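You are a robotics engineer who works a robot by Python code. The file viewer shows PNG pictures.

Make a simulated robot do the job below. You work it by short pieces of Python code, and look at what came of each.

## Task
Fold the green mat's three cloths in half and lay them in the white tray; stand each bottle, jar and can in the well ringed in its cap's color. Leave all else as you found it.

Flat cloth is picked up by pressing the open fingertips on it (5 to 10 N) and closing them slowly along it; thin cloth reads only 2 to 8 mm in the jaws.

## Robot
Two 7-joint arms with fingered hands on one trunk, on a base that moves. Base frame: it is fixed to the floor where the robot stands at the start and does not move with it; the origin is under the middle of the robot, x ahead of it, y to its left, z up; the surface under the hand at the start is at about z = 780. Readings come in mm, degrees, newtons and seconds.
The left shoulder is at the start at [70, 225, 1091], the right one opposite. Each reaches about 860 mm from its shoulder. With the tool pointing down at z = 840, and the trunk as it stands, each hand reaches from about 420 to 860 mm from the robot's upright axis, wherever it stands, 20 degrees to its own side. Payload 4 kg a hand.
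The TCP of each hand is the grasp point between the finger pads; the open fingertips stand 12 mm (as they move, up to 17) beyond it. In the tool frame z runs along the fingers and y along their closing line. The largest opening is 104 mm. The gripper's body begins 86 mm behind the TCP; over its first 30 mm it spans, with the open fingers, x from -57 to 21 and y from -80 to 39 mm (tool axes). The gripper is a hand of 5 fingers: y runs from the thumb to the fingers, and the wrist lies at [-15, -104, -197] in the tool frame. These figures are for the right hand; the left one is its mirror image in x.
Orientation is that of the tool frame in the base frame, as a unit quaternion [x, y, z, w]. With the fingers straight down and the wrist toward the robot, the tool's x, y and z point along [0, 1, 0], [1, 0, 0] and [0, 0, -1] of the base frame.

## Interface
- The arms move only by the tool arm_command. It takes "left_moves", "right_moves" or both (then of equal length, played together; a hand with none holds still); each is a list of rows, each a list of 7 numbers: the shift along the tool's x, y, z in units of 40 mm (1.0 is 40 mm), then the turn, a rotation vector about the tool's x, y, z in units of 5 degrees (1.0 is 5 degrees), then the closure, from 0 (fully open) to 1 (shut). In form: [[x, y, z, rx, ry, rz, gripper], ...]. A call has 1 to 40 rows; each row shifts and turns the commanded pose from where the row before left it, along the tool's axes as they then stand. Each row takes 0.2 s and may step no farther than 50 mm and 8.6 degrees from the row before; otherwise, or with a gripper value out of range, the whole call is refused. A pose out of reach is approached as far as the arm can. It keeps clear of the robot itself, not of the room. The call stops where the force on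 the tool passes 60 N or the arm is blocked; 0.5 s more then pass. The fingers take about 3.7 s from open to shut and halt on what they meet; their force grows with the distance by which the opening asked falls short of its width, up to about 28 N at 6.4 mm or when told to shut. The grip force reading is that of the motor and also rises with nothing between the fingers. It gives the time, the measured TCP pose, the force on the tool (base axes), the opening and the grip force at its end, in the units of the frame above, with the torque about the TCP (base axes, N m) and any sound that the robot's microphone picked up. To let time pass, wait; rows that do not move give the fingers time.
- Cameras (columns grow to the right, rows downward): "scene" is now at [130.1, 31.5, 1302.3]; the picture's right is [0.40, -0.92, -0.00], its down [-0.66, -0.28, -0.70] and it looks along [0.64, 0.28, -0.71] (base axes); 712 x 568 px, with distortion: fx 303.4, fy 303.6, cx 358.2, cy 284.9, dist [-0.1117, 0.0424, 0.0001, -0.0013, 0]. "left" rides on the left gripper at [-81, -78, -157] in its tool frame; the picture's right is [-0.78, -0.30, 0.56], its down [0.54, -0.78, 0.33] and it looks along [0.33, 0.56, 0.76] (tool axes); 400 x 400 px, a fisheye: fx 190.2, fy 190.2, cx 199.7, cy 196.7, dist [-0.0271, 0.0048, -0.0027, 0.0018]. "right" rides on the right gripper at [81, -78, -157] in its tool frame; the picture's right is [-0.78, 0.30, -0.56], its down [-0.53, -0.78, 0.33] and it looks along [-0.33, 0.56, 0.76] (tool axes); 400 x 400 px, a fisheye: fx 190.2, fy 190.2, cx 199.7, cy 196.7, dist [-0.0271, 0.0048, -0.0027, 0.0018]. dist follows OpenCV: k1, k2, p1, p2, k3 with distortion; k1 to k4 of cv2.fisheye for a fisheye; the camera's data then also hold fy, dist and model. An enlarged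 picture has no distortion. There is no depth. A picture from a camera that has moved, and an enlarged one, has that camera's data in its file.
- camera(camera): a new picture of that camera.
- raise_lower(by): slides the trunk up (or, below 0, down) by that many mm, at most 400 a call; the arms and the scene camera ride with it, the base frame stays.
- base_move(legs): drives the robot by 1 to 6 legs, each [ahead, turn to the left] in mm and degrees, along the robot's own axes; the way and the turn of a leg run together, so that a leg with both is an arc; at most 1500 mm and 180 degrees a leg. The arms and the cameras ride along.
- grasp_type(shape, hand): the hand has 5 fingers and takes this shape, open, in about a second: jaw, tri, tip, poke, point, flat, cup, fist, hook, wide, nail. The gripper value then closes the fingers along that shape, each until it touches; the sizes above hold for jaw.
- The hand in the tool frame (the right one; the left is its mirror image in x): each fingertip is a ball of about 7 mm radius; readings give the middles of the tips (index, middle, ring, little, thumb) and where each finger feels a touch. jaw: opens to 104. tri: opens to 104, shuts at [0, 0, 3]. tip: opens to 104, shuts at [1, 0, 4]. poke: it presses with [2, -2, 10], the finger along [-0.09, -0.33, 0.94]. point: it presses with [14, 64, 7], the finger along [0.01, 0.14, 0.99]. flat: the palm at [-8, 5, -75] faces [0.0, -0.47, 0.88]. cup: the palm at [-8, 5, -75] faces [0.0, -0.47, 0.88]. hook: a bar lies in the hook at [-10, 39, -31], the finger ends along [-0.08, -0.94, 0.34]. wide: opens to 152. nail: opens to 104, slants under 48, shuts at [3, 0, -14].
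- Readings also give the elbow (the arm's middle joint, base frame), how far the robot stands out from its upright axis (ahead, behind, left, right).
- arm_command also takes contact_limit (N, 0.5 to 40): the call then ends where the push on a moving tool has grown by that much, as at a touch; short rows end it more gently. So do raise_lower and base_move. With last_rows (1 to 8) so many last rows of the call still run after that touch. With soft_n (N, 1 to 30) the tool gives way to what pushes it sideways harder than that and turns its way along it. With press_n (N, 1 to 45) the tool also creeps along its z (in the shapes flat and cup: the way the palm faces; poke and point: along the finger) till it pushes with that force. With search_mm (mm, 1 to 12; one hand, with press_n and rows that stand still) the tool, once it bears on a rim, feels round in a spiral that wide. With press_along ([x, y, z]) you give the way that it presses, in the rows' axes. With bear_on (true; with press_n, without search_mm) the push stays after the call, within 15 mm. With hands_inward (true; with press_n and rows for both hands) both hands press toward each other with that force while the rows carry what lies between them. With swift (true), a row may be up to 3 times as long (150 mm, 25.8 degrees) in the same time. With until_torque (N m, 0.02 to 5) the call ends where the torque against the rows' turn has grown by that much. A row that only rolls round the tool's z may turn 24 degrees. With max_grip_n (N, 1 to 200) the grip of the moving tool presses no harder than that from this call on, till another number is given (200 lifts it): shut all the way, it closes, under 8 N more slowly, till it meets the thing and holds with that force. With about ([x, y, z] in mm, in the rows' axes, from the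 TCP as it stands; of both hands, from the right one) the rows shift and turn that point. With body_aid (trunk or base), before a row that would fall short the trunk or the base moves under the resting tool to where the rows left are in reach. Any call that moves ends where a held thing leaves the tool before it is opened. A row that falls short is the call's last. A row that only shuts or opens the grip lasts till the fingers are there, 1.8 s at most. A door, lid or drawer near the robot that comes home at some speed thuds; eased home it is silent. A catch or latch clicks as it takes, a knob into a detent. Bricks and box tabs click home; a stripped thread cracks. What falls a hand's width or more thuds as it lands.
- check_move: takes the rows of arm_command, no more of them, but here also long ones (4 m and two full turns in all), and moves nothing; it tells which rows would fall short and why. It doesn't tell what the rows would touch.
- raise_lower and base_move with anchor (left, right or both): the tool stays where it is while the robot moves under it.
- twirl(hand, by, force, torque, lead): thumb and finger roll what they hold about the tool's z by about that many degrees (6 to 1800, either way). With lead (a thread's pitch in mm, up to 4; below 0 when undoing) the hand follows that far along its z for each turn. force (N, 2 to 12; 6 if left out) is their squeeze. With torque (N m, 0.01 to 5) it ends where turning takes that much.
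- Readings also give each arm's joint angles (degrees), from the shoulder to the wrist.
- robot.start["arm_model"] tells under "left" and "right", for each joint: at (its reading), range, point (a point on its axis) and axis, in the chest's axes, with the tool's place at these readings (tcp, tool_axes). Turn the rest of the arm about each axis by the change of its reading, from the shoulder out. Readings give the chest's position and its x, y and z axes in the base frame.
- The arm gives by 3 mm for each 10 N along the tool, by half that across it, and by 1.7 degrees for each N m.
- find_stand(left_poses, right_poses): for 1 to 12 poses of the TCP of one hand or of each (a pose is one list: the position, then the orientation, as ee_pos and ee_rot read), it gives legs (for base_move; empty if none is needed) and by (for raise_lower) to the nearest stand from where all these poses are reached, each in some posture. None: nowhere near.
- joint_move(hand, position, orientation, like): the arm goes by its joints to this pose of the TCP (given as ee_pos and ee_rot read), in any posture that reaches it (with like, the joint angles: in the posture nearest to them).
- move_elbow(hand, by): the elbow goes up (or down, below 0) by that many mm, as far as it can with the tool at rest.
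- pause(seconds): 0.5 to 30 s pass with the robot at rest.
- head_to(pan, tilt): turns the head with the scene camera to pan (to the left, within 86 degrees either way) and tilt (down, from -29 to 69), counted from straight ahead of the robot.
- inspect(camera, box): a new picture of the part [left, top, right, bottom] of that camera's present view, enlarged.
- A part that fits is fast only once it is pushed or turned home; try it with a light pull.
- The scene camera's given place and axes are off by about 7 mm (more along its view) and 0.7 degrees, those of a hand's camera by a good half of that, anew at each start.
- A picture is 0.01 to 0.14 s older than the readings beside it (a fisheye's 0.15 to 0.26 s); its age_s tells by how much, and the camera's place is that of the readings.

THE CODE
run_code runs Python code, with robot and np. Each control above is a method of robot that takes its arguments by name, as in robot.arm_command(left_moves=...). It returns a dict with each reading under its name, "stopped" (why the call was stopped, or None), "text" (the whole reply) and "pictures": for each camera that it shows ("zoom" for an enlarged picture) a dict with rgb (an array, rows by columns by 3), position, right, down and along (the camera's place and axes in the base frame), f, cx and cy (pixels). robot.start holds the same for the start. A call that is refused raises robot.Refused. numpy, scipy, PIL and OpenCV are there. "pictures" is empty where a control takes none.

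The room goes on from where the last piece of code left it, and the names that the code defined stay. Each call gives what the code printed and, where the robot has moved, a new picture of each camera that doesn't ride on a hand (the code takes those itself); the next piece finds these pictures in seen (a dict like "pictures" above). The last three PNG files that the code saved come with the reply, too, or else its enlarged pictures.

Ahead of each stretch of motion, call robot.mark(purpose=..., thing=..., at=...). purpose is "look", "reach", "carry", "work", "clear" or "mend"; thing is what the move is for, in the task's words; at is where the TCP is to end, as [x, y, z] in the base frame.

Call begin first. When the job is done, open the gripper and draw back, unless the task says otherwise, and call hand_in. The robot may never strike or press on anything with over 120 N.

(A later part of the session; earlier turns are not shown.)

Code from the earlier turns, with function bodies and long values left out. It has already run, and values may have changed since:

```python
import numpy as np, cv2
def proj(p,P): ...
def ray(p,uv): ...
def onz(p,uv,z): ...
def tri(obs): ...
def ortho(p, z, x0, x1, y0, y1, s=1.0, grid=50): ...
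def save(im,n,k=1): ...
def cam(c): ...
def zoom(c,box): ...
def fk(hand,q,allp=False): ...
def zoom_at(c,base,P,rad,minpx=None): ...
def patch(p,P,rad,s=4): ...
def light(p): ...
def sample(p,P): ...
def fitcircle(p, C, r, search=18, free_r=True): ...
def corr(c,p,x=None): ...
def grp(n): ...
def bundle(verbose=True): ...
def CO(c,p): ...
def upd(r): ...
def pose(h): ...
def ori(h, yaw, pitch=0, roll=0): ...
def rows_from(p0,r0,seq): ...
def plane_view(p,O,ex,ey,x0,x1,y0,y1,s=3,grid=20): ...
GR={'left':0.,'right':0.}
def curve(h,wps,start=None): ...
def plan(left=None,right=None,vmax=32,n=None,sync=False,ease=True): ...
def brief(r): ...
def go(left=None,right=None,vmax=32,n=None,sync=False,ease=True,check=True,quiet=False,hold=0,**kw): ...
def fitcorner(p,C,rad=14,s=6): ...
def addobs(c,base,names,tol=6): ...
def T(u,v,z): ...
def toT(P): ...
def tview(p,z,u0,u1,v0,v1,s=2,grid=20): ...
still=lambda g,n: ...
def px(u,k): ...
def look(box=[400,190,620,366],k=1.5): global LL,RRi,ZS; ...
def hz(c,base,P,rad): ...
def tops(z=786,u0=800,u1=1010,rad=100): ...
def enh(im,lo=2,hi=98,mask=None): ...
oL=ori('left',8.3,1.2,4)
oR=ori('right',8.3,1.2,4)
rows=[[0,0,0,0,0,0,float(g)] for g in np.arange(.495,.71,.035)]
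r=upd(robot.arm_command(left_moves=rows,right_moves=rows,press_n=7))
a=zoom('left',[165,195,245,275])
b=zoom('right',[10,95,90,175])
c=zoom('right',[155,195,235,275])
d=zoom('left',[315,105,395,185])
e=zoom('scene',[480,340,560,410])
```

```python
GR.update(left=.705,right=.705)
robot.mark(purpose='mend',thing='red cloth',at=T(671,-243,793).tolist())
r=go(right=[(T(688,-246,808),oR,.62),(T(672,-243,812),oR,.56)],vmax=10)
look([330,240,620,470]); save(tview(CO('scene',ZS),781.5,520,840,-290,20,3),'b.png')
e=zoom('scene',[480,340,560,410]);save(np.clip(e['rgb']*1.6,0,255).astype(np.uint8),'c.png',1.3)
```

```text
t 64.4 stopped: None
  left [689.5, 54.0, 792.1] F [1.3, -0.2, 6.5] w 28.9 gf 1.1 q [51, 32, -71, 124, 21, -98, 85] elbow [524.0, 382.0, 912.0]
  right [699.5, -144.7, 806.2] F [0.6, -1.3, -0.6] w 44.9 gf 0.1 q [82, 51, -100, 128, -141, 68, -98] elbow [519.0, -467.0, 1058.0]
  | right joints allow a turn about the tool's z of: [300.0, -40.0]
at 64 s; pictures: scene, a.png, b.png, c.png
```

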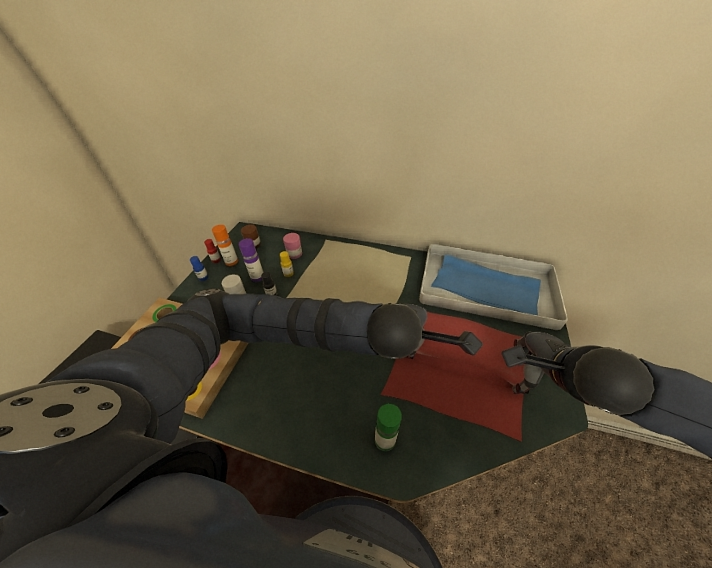

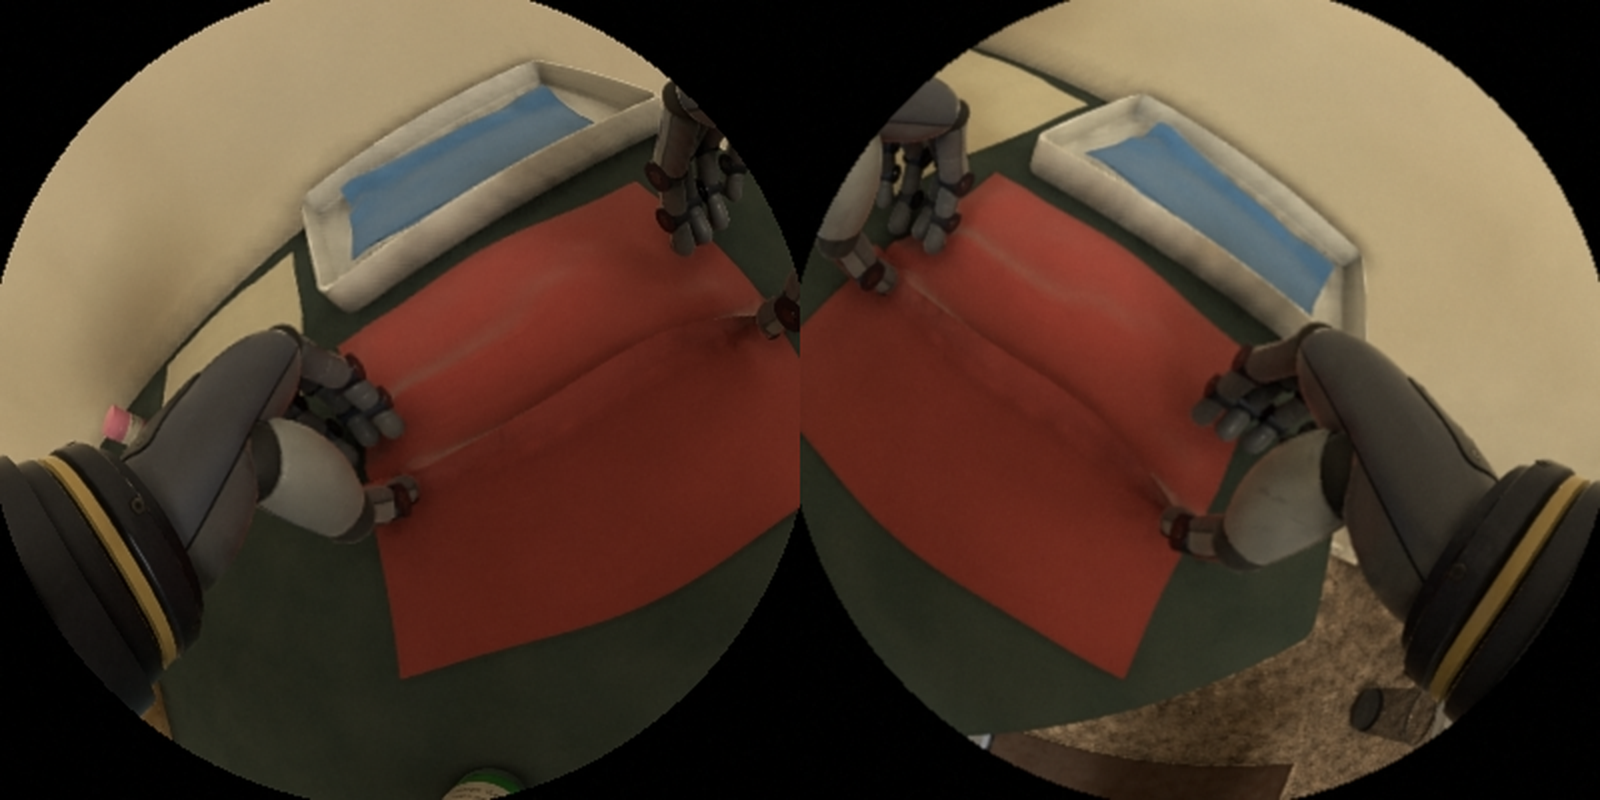

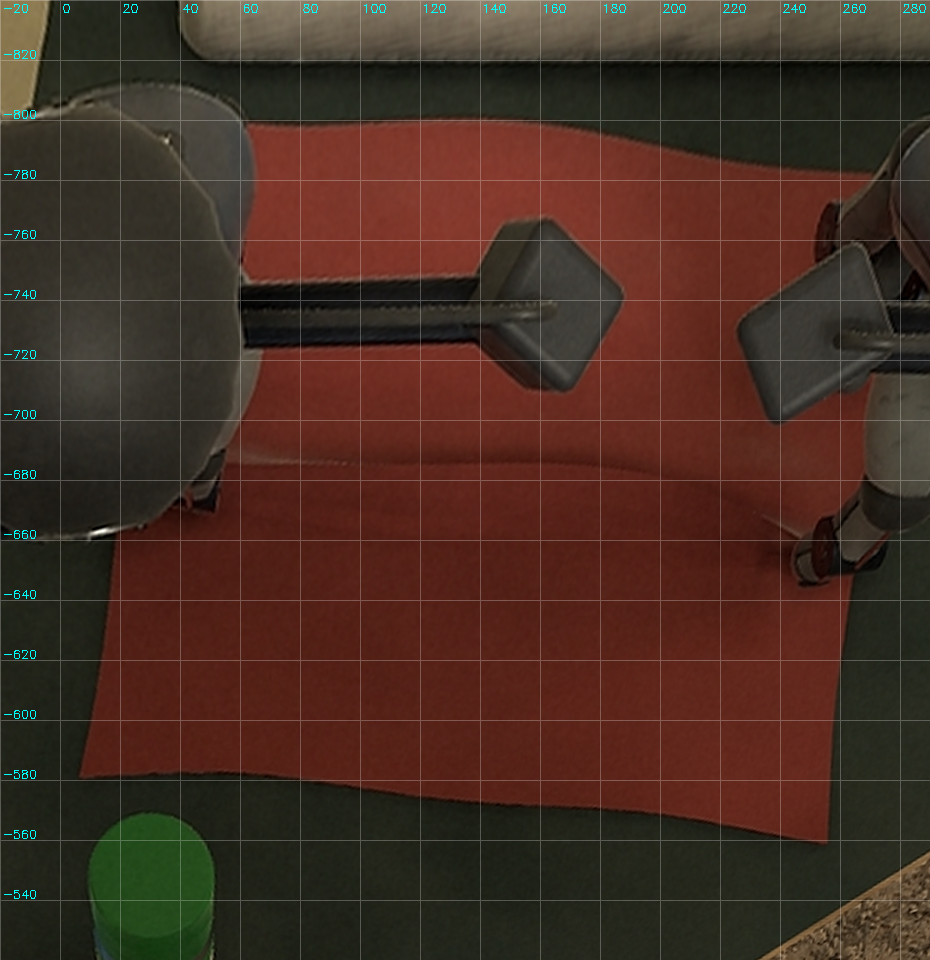

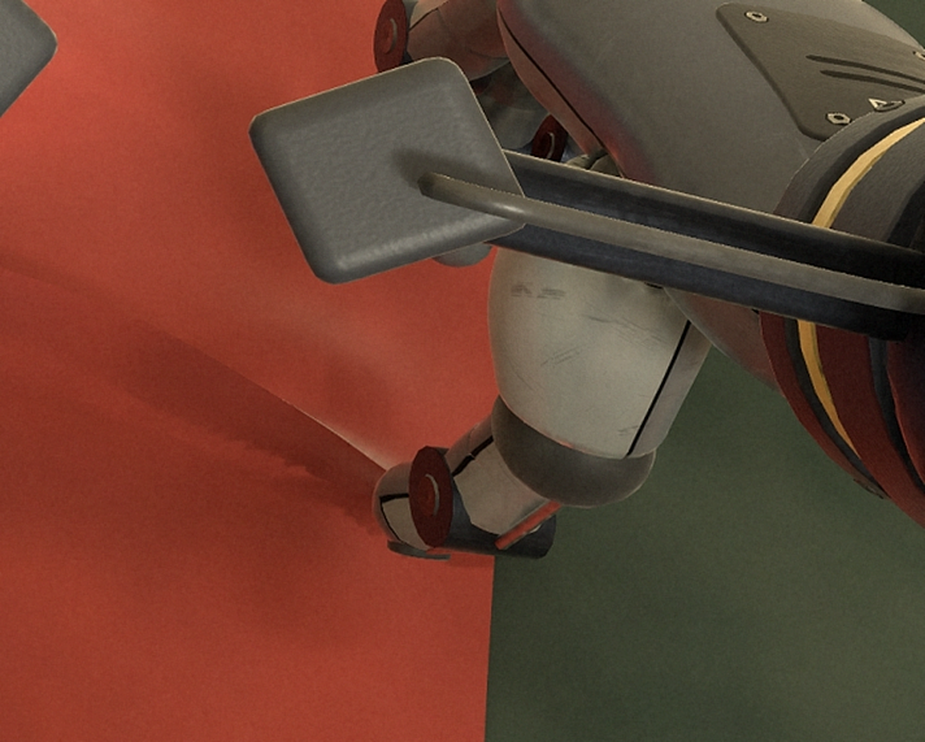

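```python
r=go(right=[(T(670,-242,816),oR,.46),(T(666,-241,812),oR,.46),(T(667,-241,795),oR,.46)],vmax=9)
e=zoom('scene',[480,340,560,420]);save(np.clip(e['rgb']*1.6,0,255).astype(np.uint8),'c.png',1.3)
c=zoom('right',[145,185,245,285]); d=zoom('left',[310,105,400,195]); save(np.clip(np.hstack([c['rgb'],d['rgb']])*1.5,0,255).astype(np.uint8),'b.png',1.6)
print(toT(pose('right')[0]))
```

```text
t 65.7 stopped: None
  left [689.5, 54.0, 792.1] F [1.3, -0.2, 6.6] w 28.9 gf 0.1 q [51, 32, -71, 124, 21, -98, 85] elbow [524.0, 382.0, 912.0]
  right [695.1, -141.7, 795.1] F [-1.0, -0.7, 0.1] w 54.1 gf 0.2 q [80, 50, -101, 128, -144, 68, -96] elbow [520.0, -464.0, 1050.0]
  | right joints allow a turn about the tool's z of: [300.0, -40.0]
[ 667.3641023  -240.55779963  795.1       ]
at 66 s; pictures: scene, c.png, b.png
```

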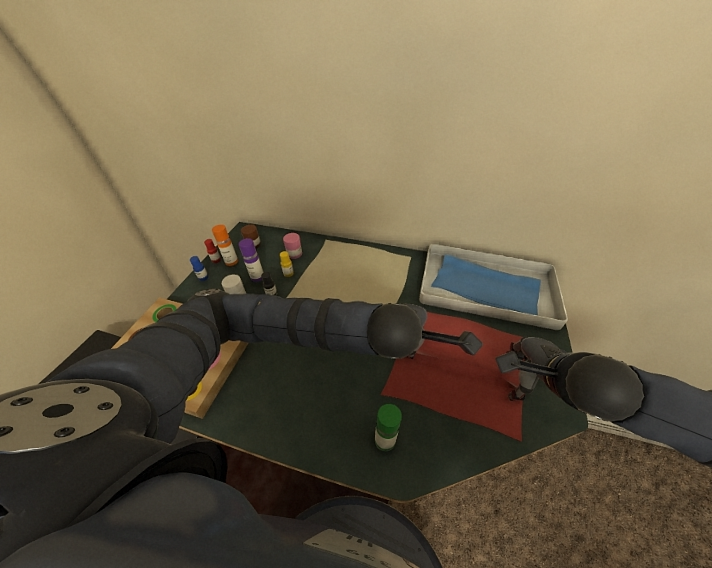

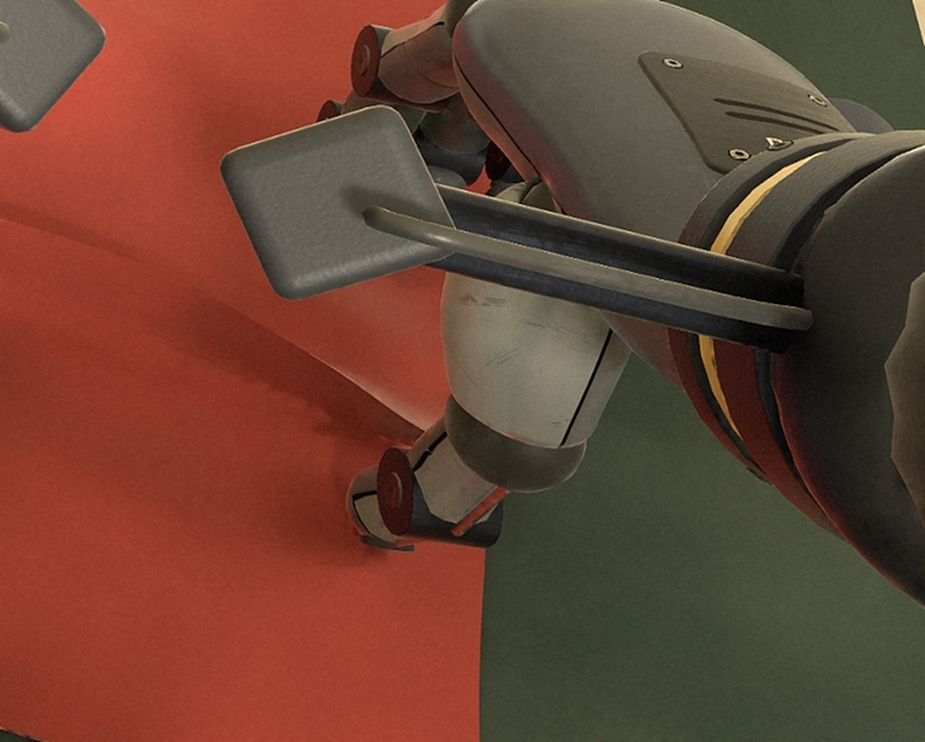

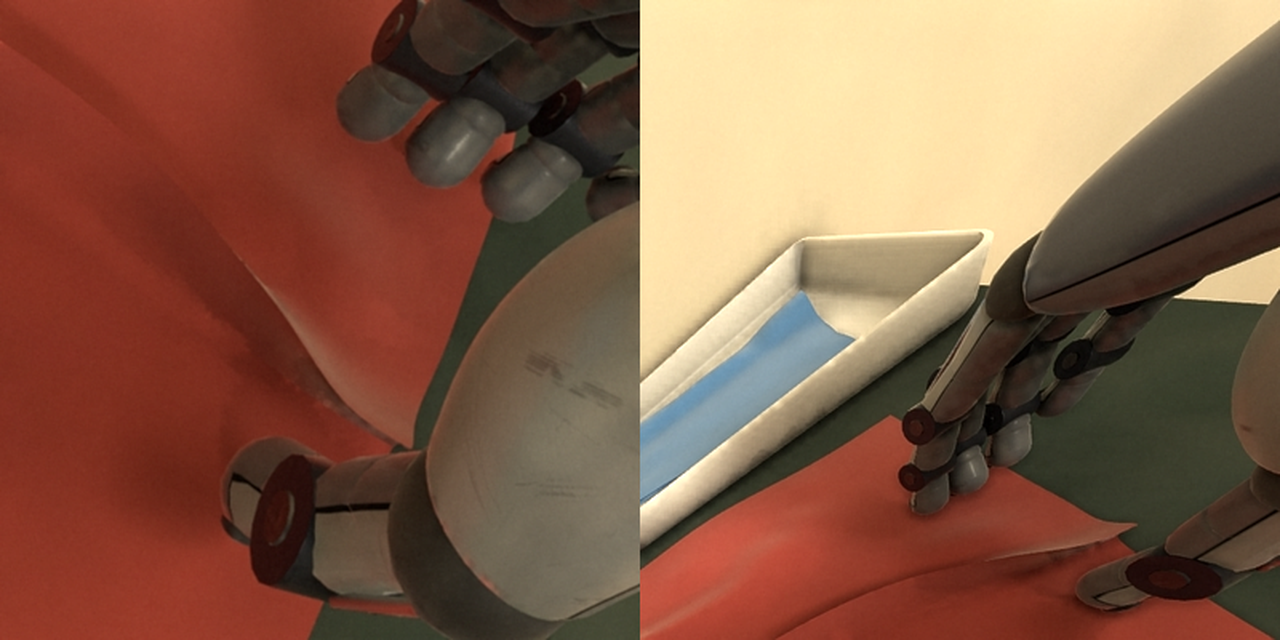

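```python
robot.mark(purpose='work',thing='red cloth',at=T(667,-241,793).tolist())
rows=still(.46,4)+[[0,0,0,0,0,0,float(g)] for g in np.arange(.495,.71,.035)]
r=upd(robot.arm_command(right_moves=rows,press_n=6)); brief(r)
print(r['left_fingertips'],r['right_fingertips'])
def pinchlook():
    a=zoom('left',[165,195,245,275]); b=zoom('right',[10,95,110,195]); c=zoom('right',[155,195,235,275]); d=zoom('left',[300,105,400,205])
    save(np.clip(np.vstack([np.hstack([a['rgb'],b['rgb']]),np.hstack([c['rgb'],d['rgb']])])*1.4,0,255).astype(np.uint8),'c.png',1.3)
look([330,240,620,470]); save(tview(CO('scene',ZS),781.5,520,840,-290,20,3),'b.png'); pinchlook()
```

```text
t 68.6 stopped: None
  left [689.3, 54.1, 792.2] F [1.2, 0.0, 6.4] w 29.2 gf 0.7 q [51, 32, -71, 124, 21, -98, 85] elbow [524.0, 382.0, 912.0]
  right [696.8, -140.4, 792.4] F [1.8, 0.4, 4.1] w 26.9 gf 2.4 q [80, 50, -101, 128, -145, 68, -96] elbow [520.0, -464.0, 1048.0]
  | left_mean force: [1.68, 0.01, 6.21]
  | right_mean force: [-0.74, -1.58, 4.79]
  | right joints allow a turn about the tool's z of: [300.0, -50.0]
[[-5.7, 20.8, 4.1], [11.3, 24.3, 2.5], [27.3, 17.1, 0.4], [42.9, 19.2, -11.6], [0.0, -17.8, 2.7]] [[5.6, 17.9, 2.7], [-11.1, 23.8, 3.9], [-27.9, 15.7, -0.5], [-43.9, 18.2, -11.7], [0.7, -14.8, 2.0]]
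at 69 s; pictures: scene, a.png, b.png, c.png
```

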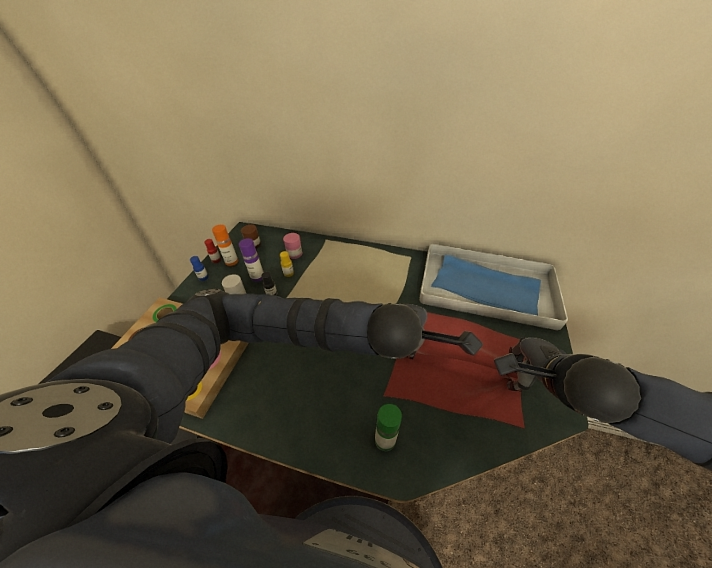

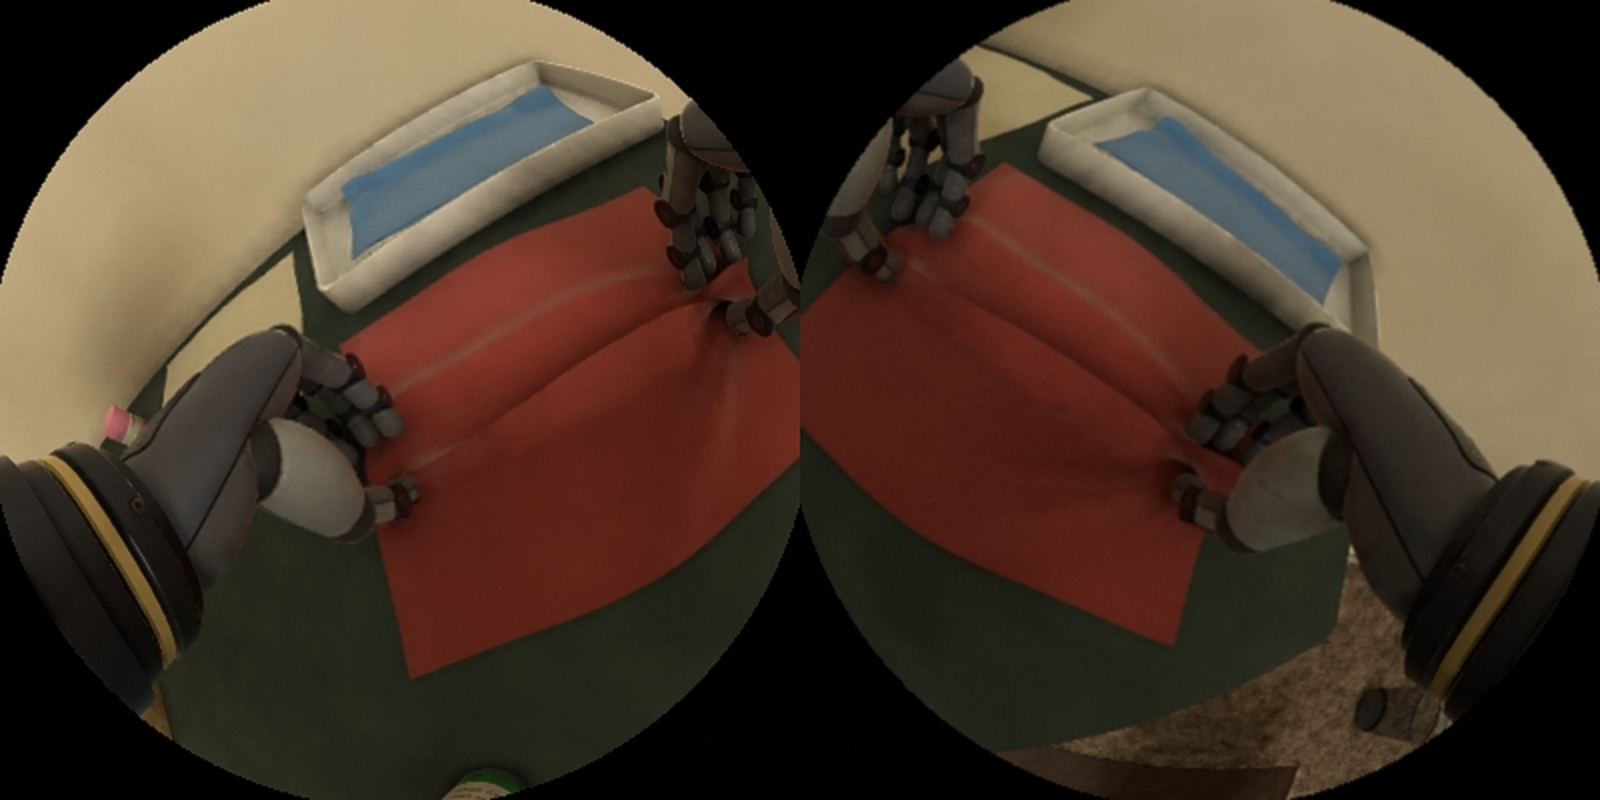

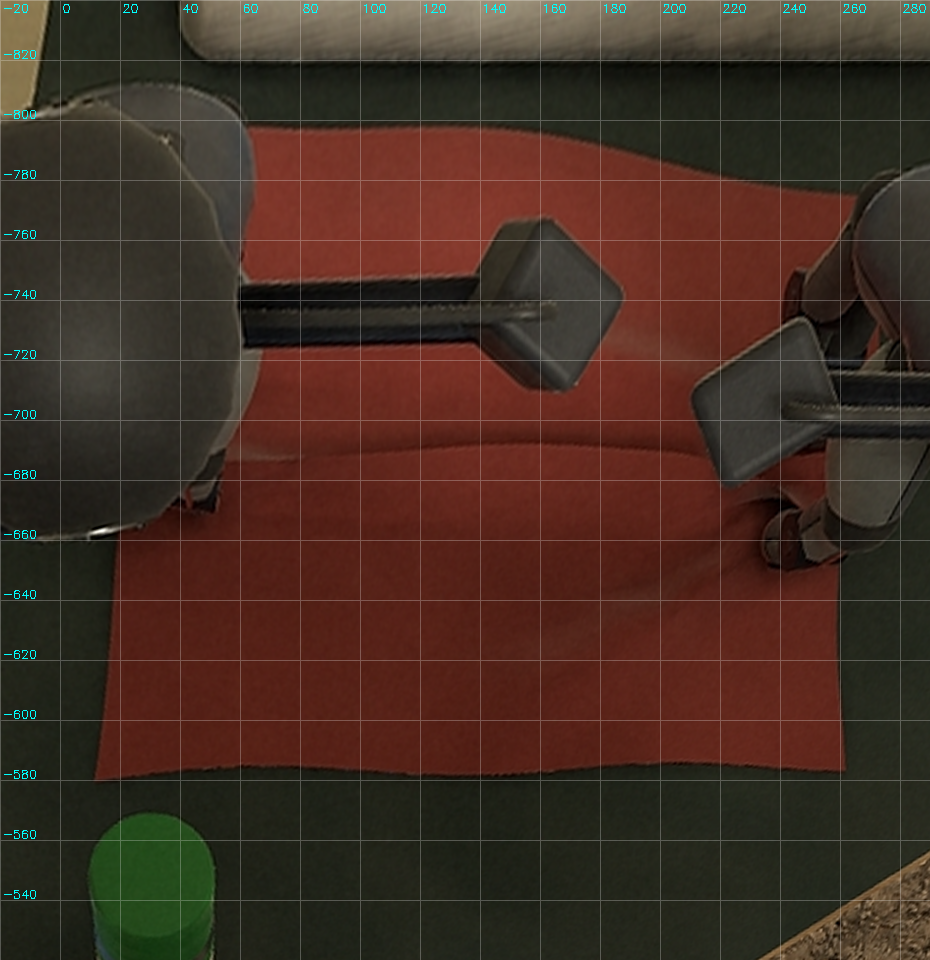

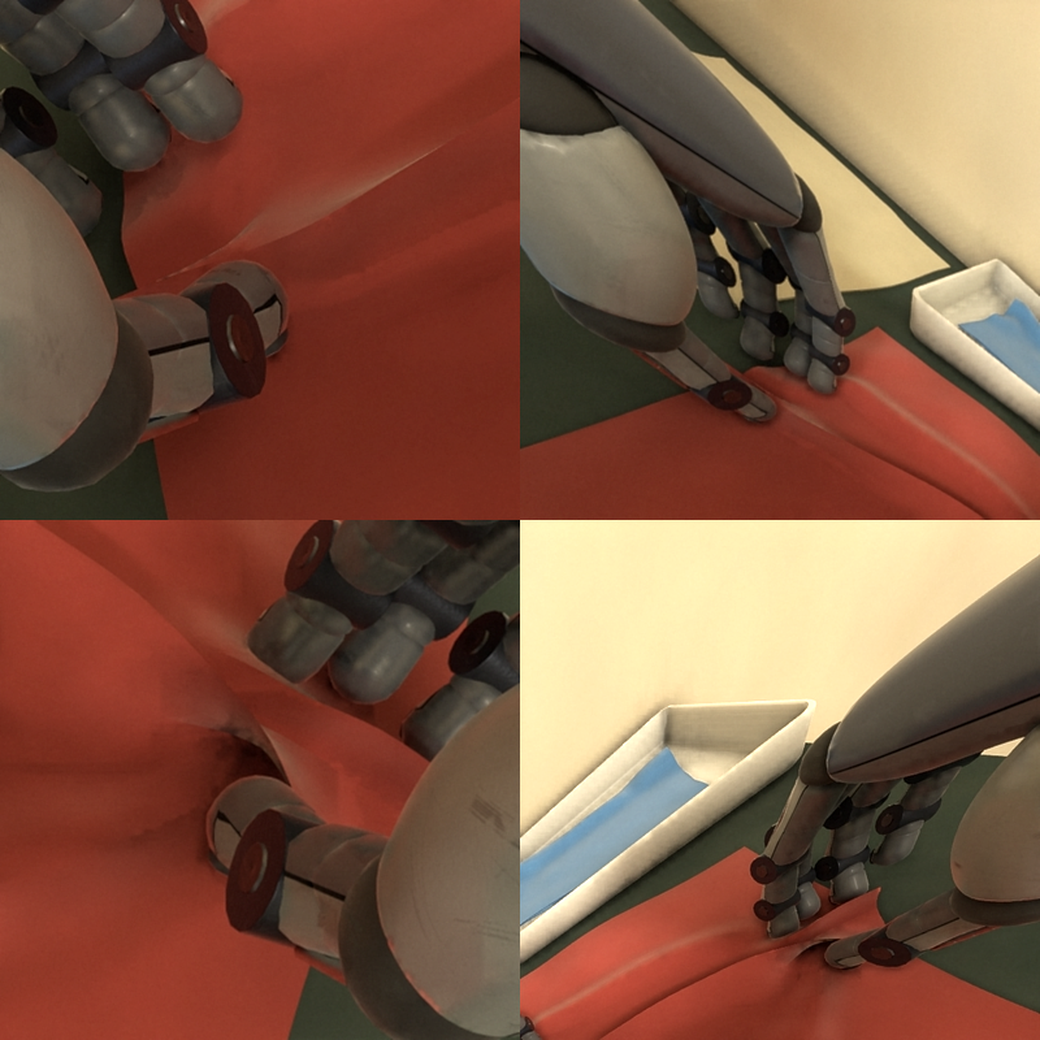

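```python
rows=[[0,0,0,0,0,0,float(g)] for g in (.74,.775,.81,.845,.88,1,1)]
r=upd(robot.arm_command(left_moves=rows,right_moves=rows,press_n=6)); brief(r)
print(r['left_fingertips'],r['right_fingertips'])
look([330,240,620,470]); save(tview(CO('scene',ZS),781.5,520,840,-290,20,3),'b.png'); pinchlook()
```

```text
t 71.4 stopped: None
  left [689.6, 54.3, 792.0] F [4.1, -0.3, 6.1] w 20.1 gf 7.6 q [51, 32, -71, 125, 21, -98, 85] elbow [524.0, 382.0, 912.0]
  right [698.7, -140.4, 792.1] F [3.4, -2.4, 6.7] w 16.7 gf 7.4 q [80, 50, -101, 127, -146, 68, -96] elbow [521.0, -463.0, 1047.0]
  | left_mean force: [3.23, -0.14, 5.89]
  | right_mean force: [2.08, -1.72, 5.51]
  | left joints allow a turn about the tool's z of: [260.0, -20.0]
  | right joints allow a turn about the tool's z of: [300.0, -50.0]
[[-6.7, 12.4, 2.6], [11.8, 20.7, 2.8], [27.9, 12.3, 0.1], [43.3, 14.5, -12.0], [-1.8, -7.9, 0.6]] [[6.1, 11.9, 2.9], [-11.3, 20.2, 4.1], [-27.0, 12.0, 0.7], [-43.4, 13.9, -12.5], [1.5, -4.5, 0.6]]
at 72 s; pictures: scene, a.png, b.png, c.png
```

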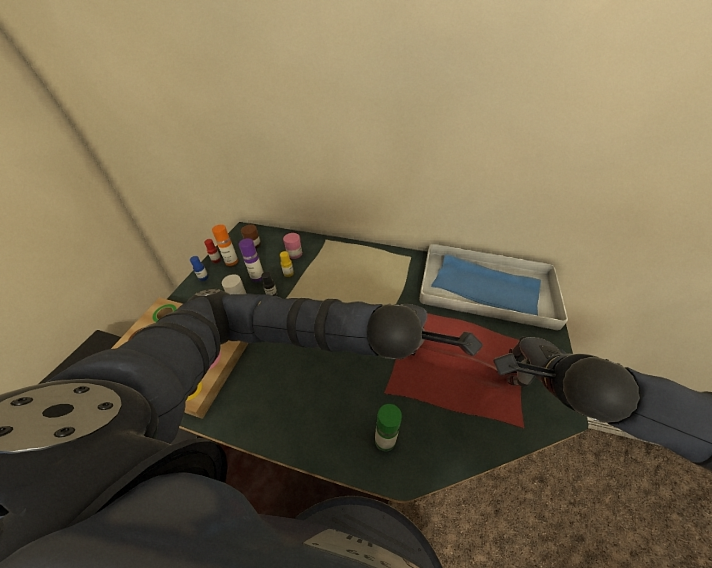

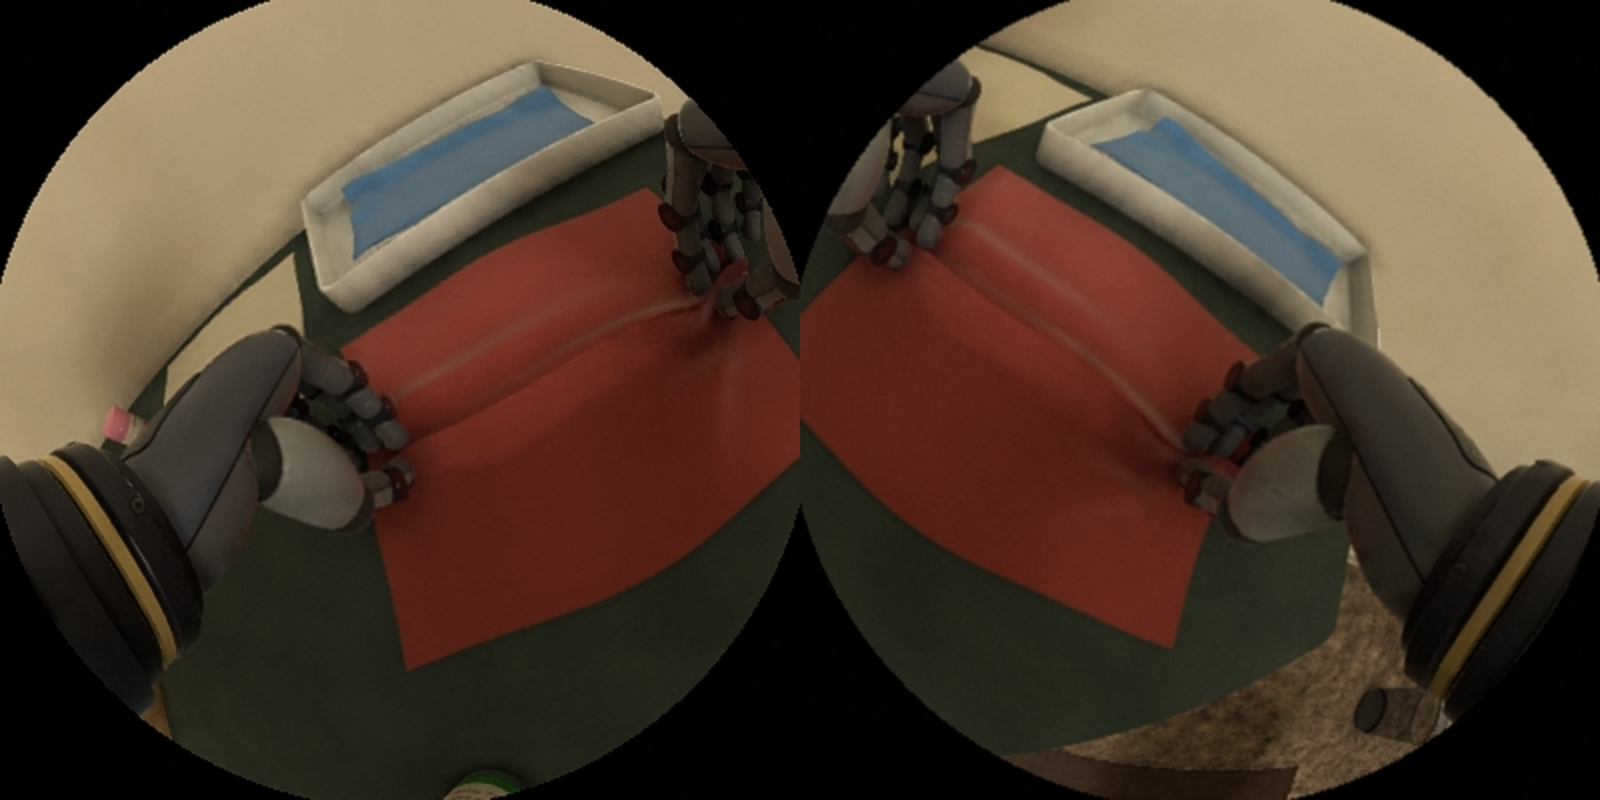

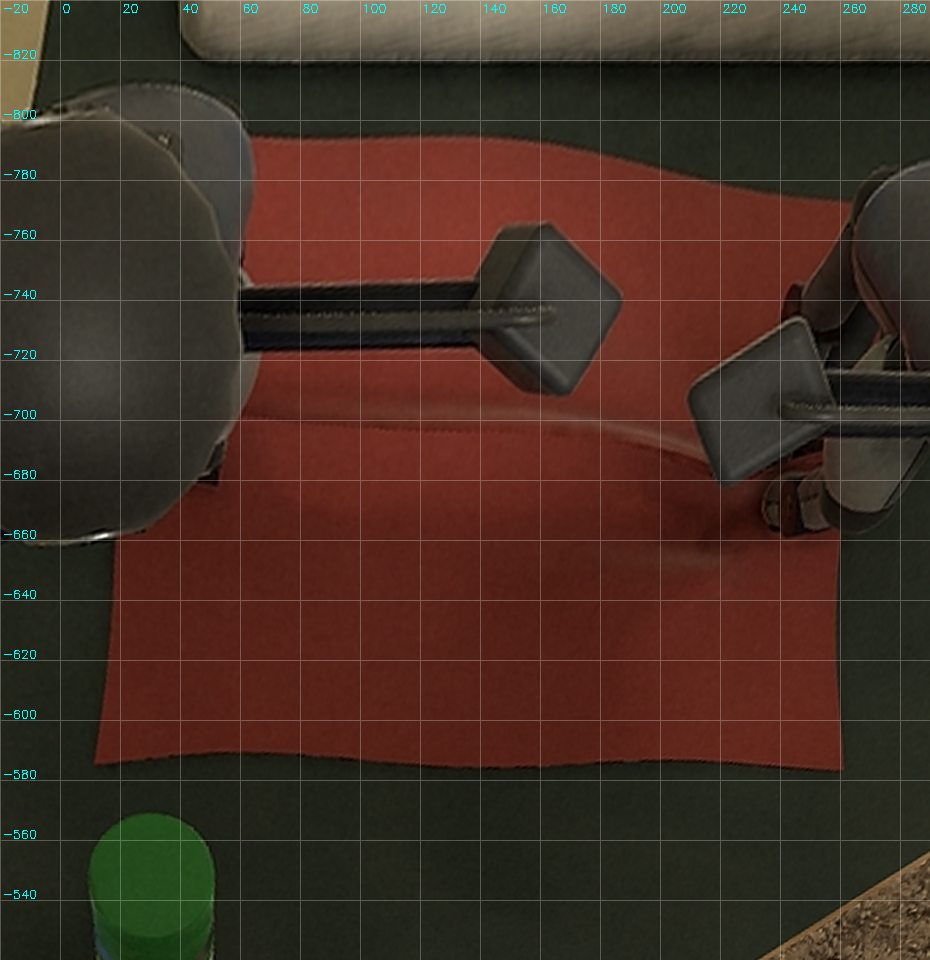

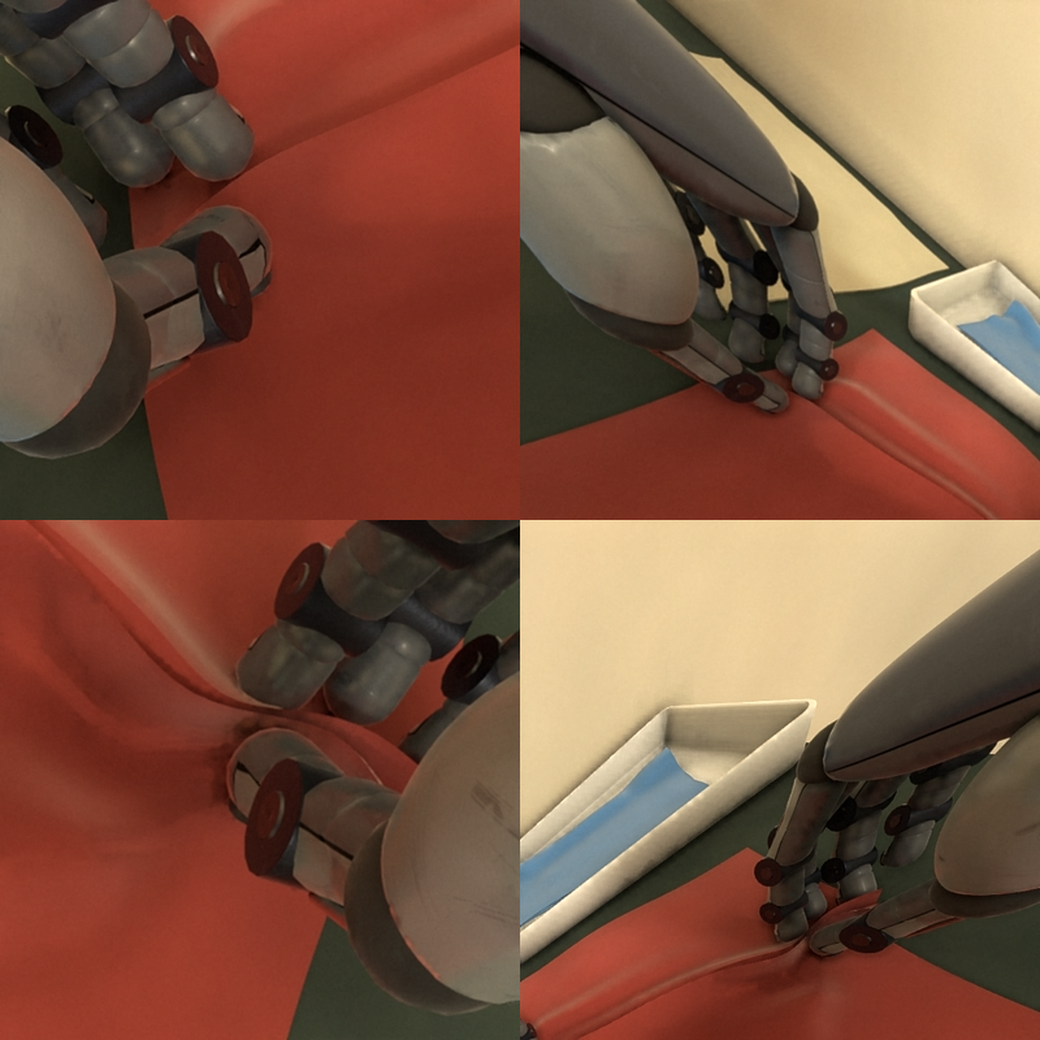

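```python
rows=still(1,2)
r=upd(robot.arm_command(left_moves=rows,right_moves=rows,press_n=4,max_grip_n=16)); brief(r); GR.update(left=1.,right=1.)
print(r['left_fingertips'],r['right_fingertips'])
look([330,240,620,470]); save(tview(CO('scene',ZS),781.5,520,840,-290,20,3),'b.png'); pinchlook()
```

```text
t 72.5 stopped: None
  left [688.5, 54.5, 791.1] F [1.6, 0.8, 1.9] w 11.6 gf 16.1 q [51, 32, -71, 125, 21, -98, 85] elbow [524.0, 382.0, 912.0]
  right [697.6, -140.4, 791.6] F [2.2, -0.8, 5.1] w 15.0 gf 16.0 q [80, 50, -101, 128, -146, 68, -96] elbow [520.0, -464.0, 1047.0]
  | left_mean force: [2.33, 0.55, 4.02]
  | right_mean force: [2.47, -1.41, 5.44]
  | left joints allow a turn about the tool's z of: [260.0, -20.0]
  | right joints allow a turn about the tool's z of: [300.0, -50.0]
[[-5.4, 10.3, 2.8], [11.1, 12.0, 1.8], [27.8, 10.0, 0.3], [42.7, 11.6, -12.0], [-1.0, 1.9, -2.4]] [[6.1, 11.9, 2.9], [-10.5, 16.9, 3.0], [-27.0, 10.9, 0.4], [-43.4, 13.0, -12.3], [0.6, -2.4, 0.0]]
at 73 s; pictures: scene, a.png, b.png, c.png
```

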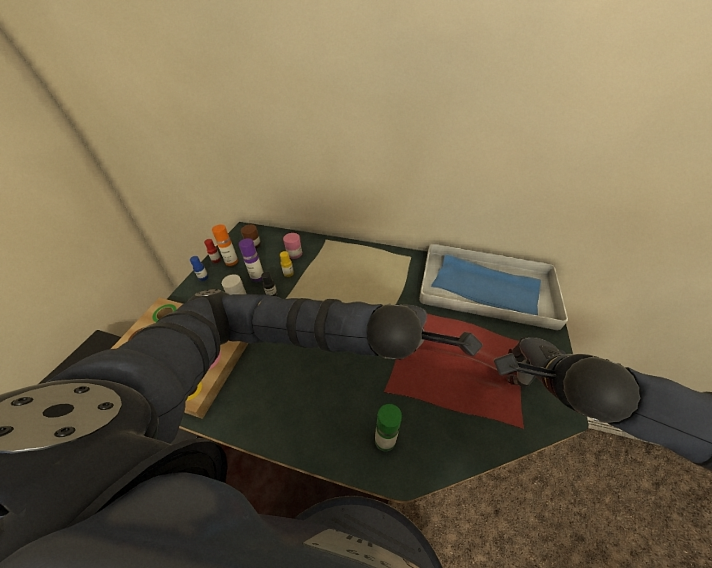

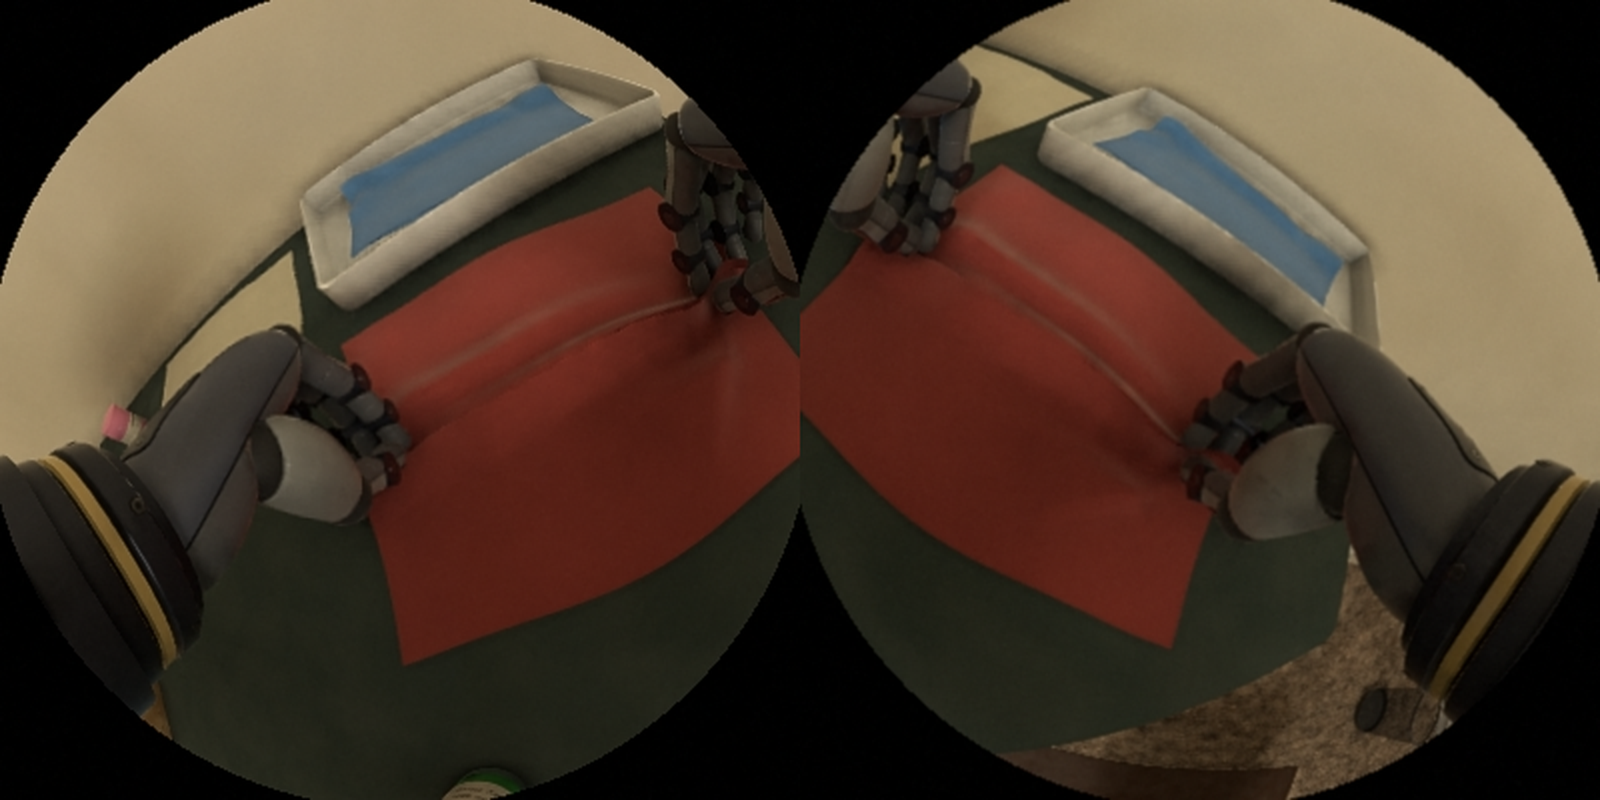

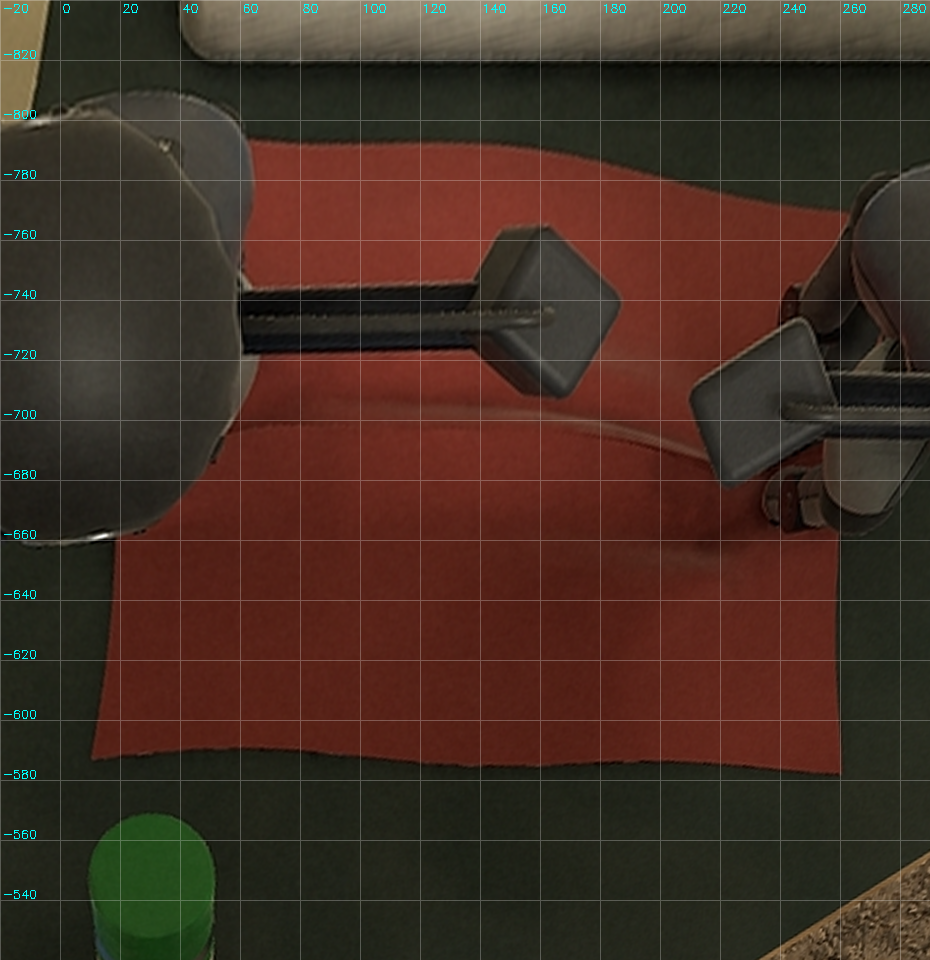

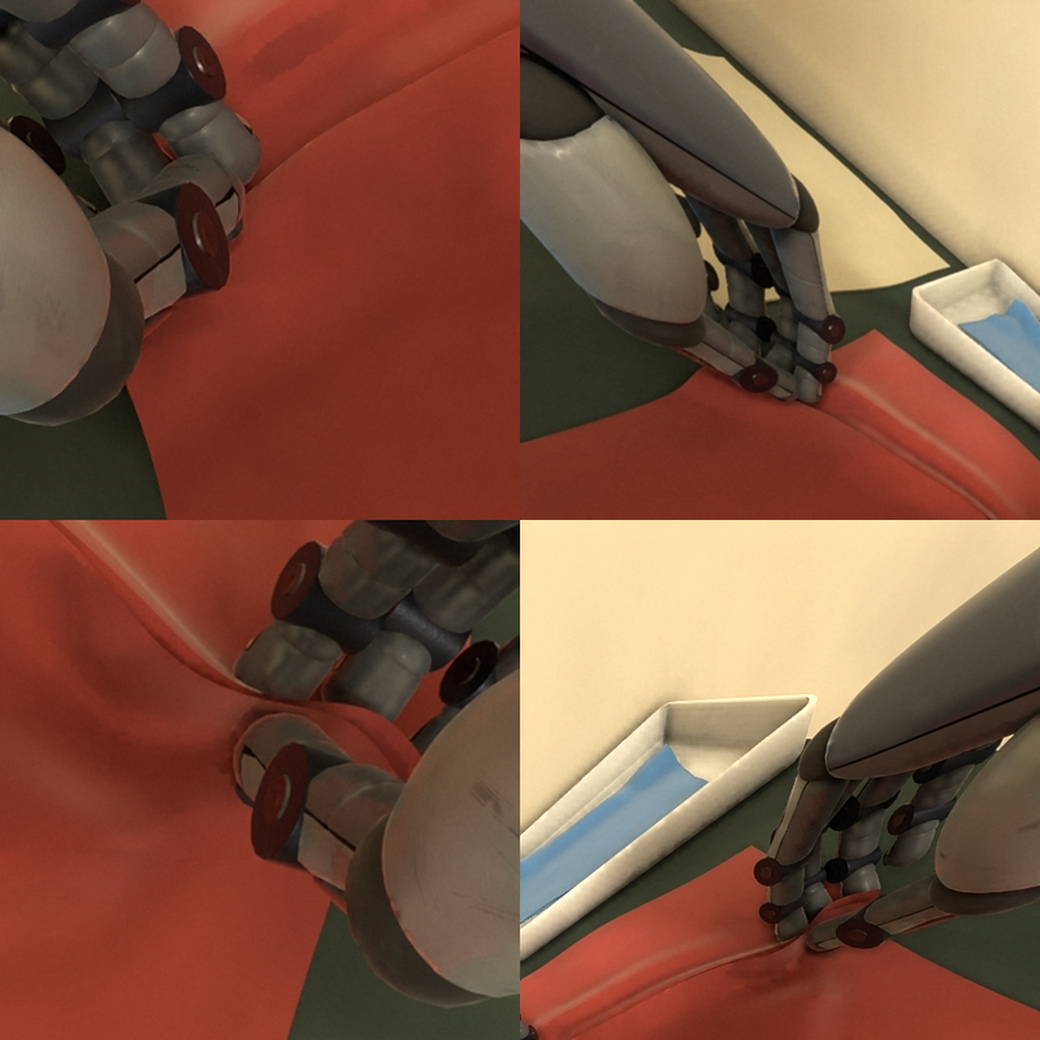

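```python
robot.mark(purpose='mend',thing='red cloth',at=T(689,-43,793).tolist())
GR['left']=.85
r=go(left=[(T(690,-44,808),oL,.7),(T(690,-43,810),oL,.46)],n=4,hold=1,max_grip_n=7.5)
r=go(left=[(T(689,-43,795),oL,.46)],vmax=9)
rows=still(.46,4)+[[0,0,0,0,0,0,float(g)] for g in np.arange(.495,.78,.035)]
r=upd(robot.arm_command(left_moves=rows,press_n=6)); brief(r)
print(r['left_fingertips'],r['right_fingertips'])
look([330,240,620,470]); save(tview(CO('scene',ZS),781.5,520,840,-290,20,3),'b.png'); pinchlook()
```

```text
t 74.2 stopped: None
  left [688.4, 57.2, 808.8] F [0.3, 0.4, -0.8] w 55.1 gf 0.0 q [52, 32, -69, 126, 24, -101, 84] elbow [528.0, 383.0, 918.0]
  right [697.7, -140.4, 791.6] F [2.0, -1.0, 5.4] w 15.0 gf 16.1 q [80, 50, -101, 128, -146, 68, -96] elbow [520.0, -464.0, 1047.0]
  | left joints allow a turn about the tool's z of: [260.0, -70.0]
t 74.9 stopped: None
  left [687.6, 56.8, 794.9] F [-0.1, 0.1, 0.4] w 55.4 gf 0.1 q [50, 32, -70, 125, 22, -99, 85] elbow [523.0, 384.0, 911.0]
  right [697.7, -140.4, 791.6] F [2.1, -1.0, 5.1] w 15.0 gf 15.7 q [80, 50, -101, 128, -146, 68, -96] elbow [520.0, -464.0, 1047.0]
  | left joints allow a turn about the tool's z of: [260.0, -70.0]
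t 78.4 stopped: None
  left [689.3, 56.5, 791.9] F [2.8, -0.4, 4.4] w 24.5 gf 7.2 q [50, 32, -70, 125, 21, -98, 85] elbow [521.0, 384.0, 910.0]
  right [697.4, -140.6, 791.4] F [1.7, -1.1, 5.1] w 15.0 gf 16.3 q [80, 50, -101, 128, -146, 68, -96] elbow [520.0, -464.0, 1047.0]
  | left_mean force: [0.68, 0.26, 5.01]
  | right_mean force: [1.78, -1.24, 5.12]
  | left joints allow a turn about the tool's z of: [260.0, -20.0]
[[-5.8, 16.1, 2.9], [11.3, 21.2, 2.6], [27.2, 15.0, 0.4], [42.9, 17.4, -11.4], [-1.7, -10.5, 1.0]] [[6.1, 11.9, 2.9], [-10.5, 16.9, 3.0], [-27.0, 10.9, 0.4], [-43.4, 13.0, -12.3], [1.2, -2.8, -0.9]]
at 78 s; pictures: scene, a.png, b.png, c.png
```

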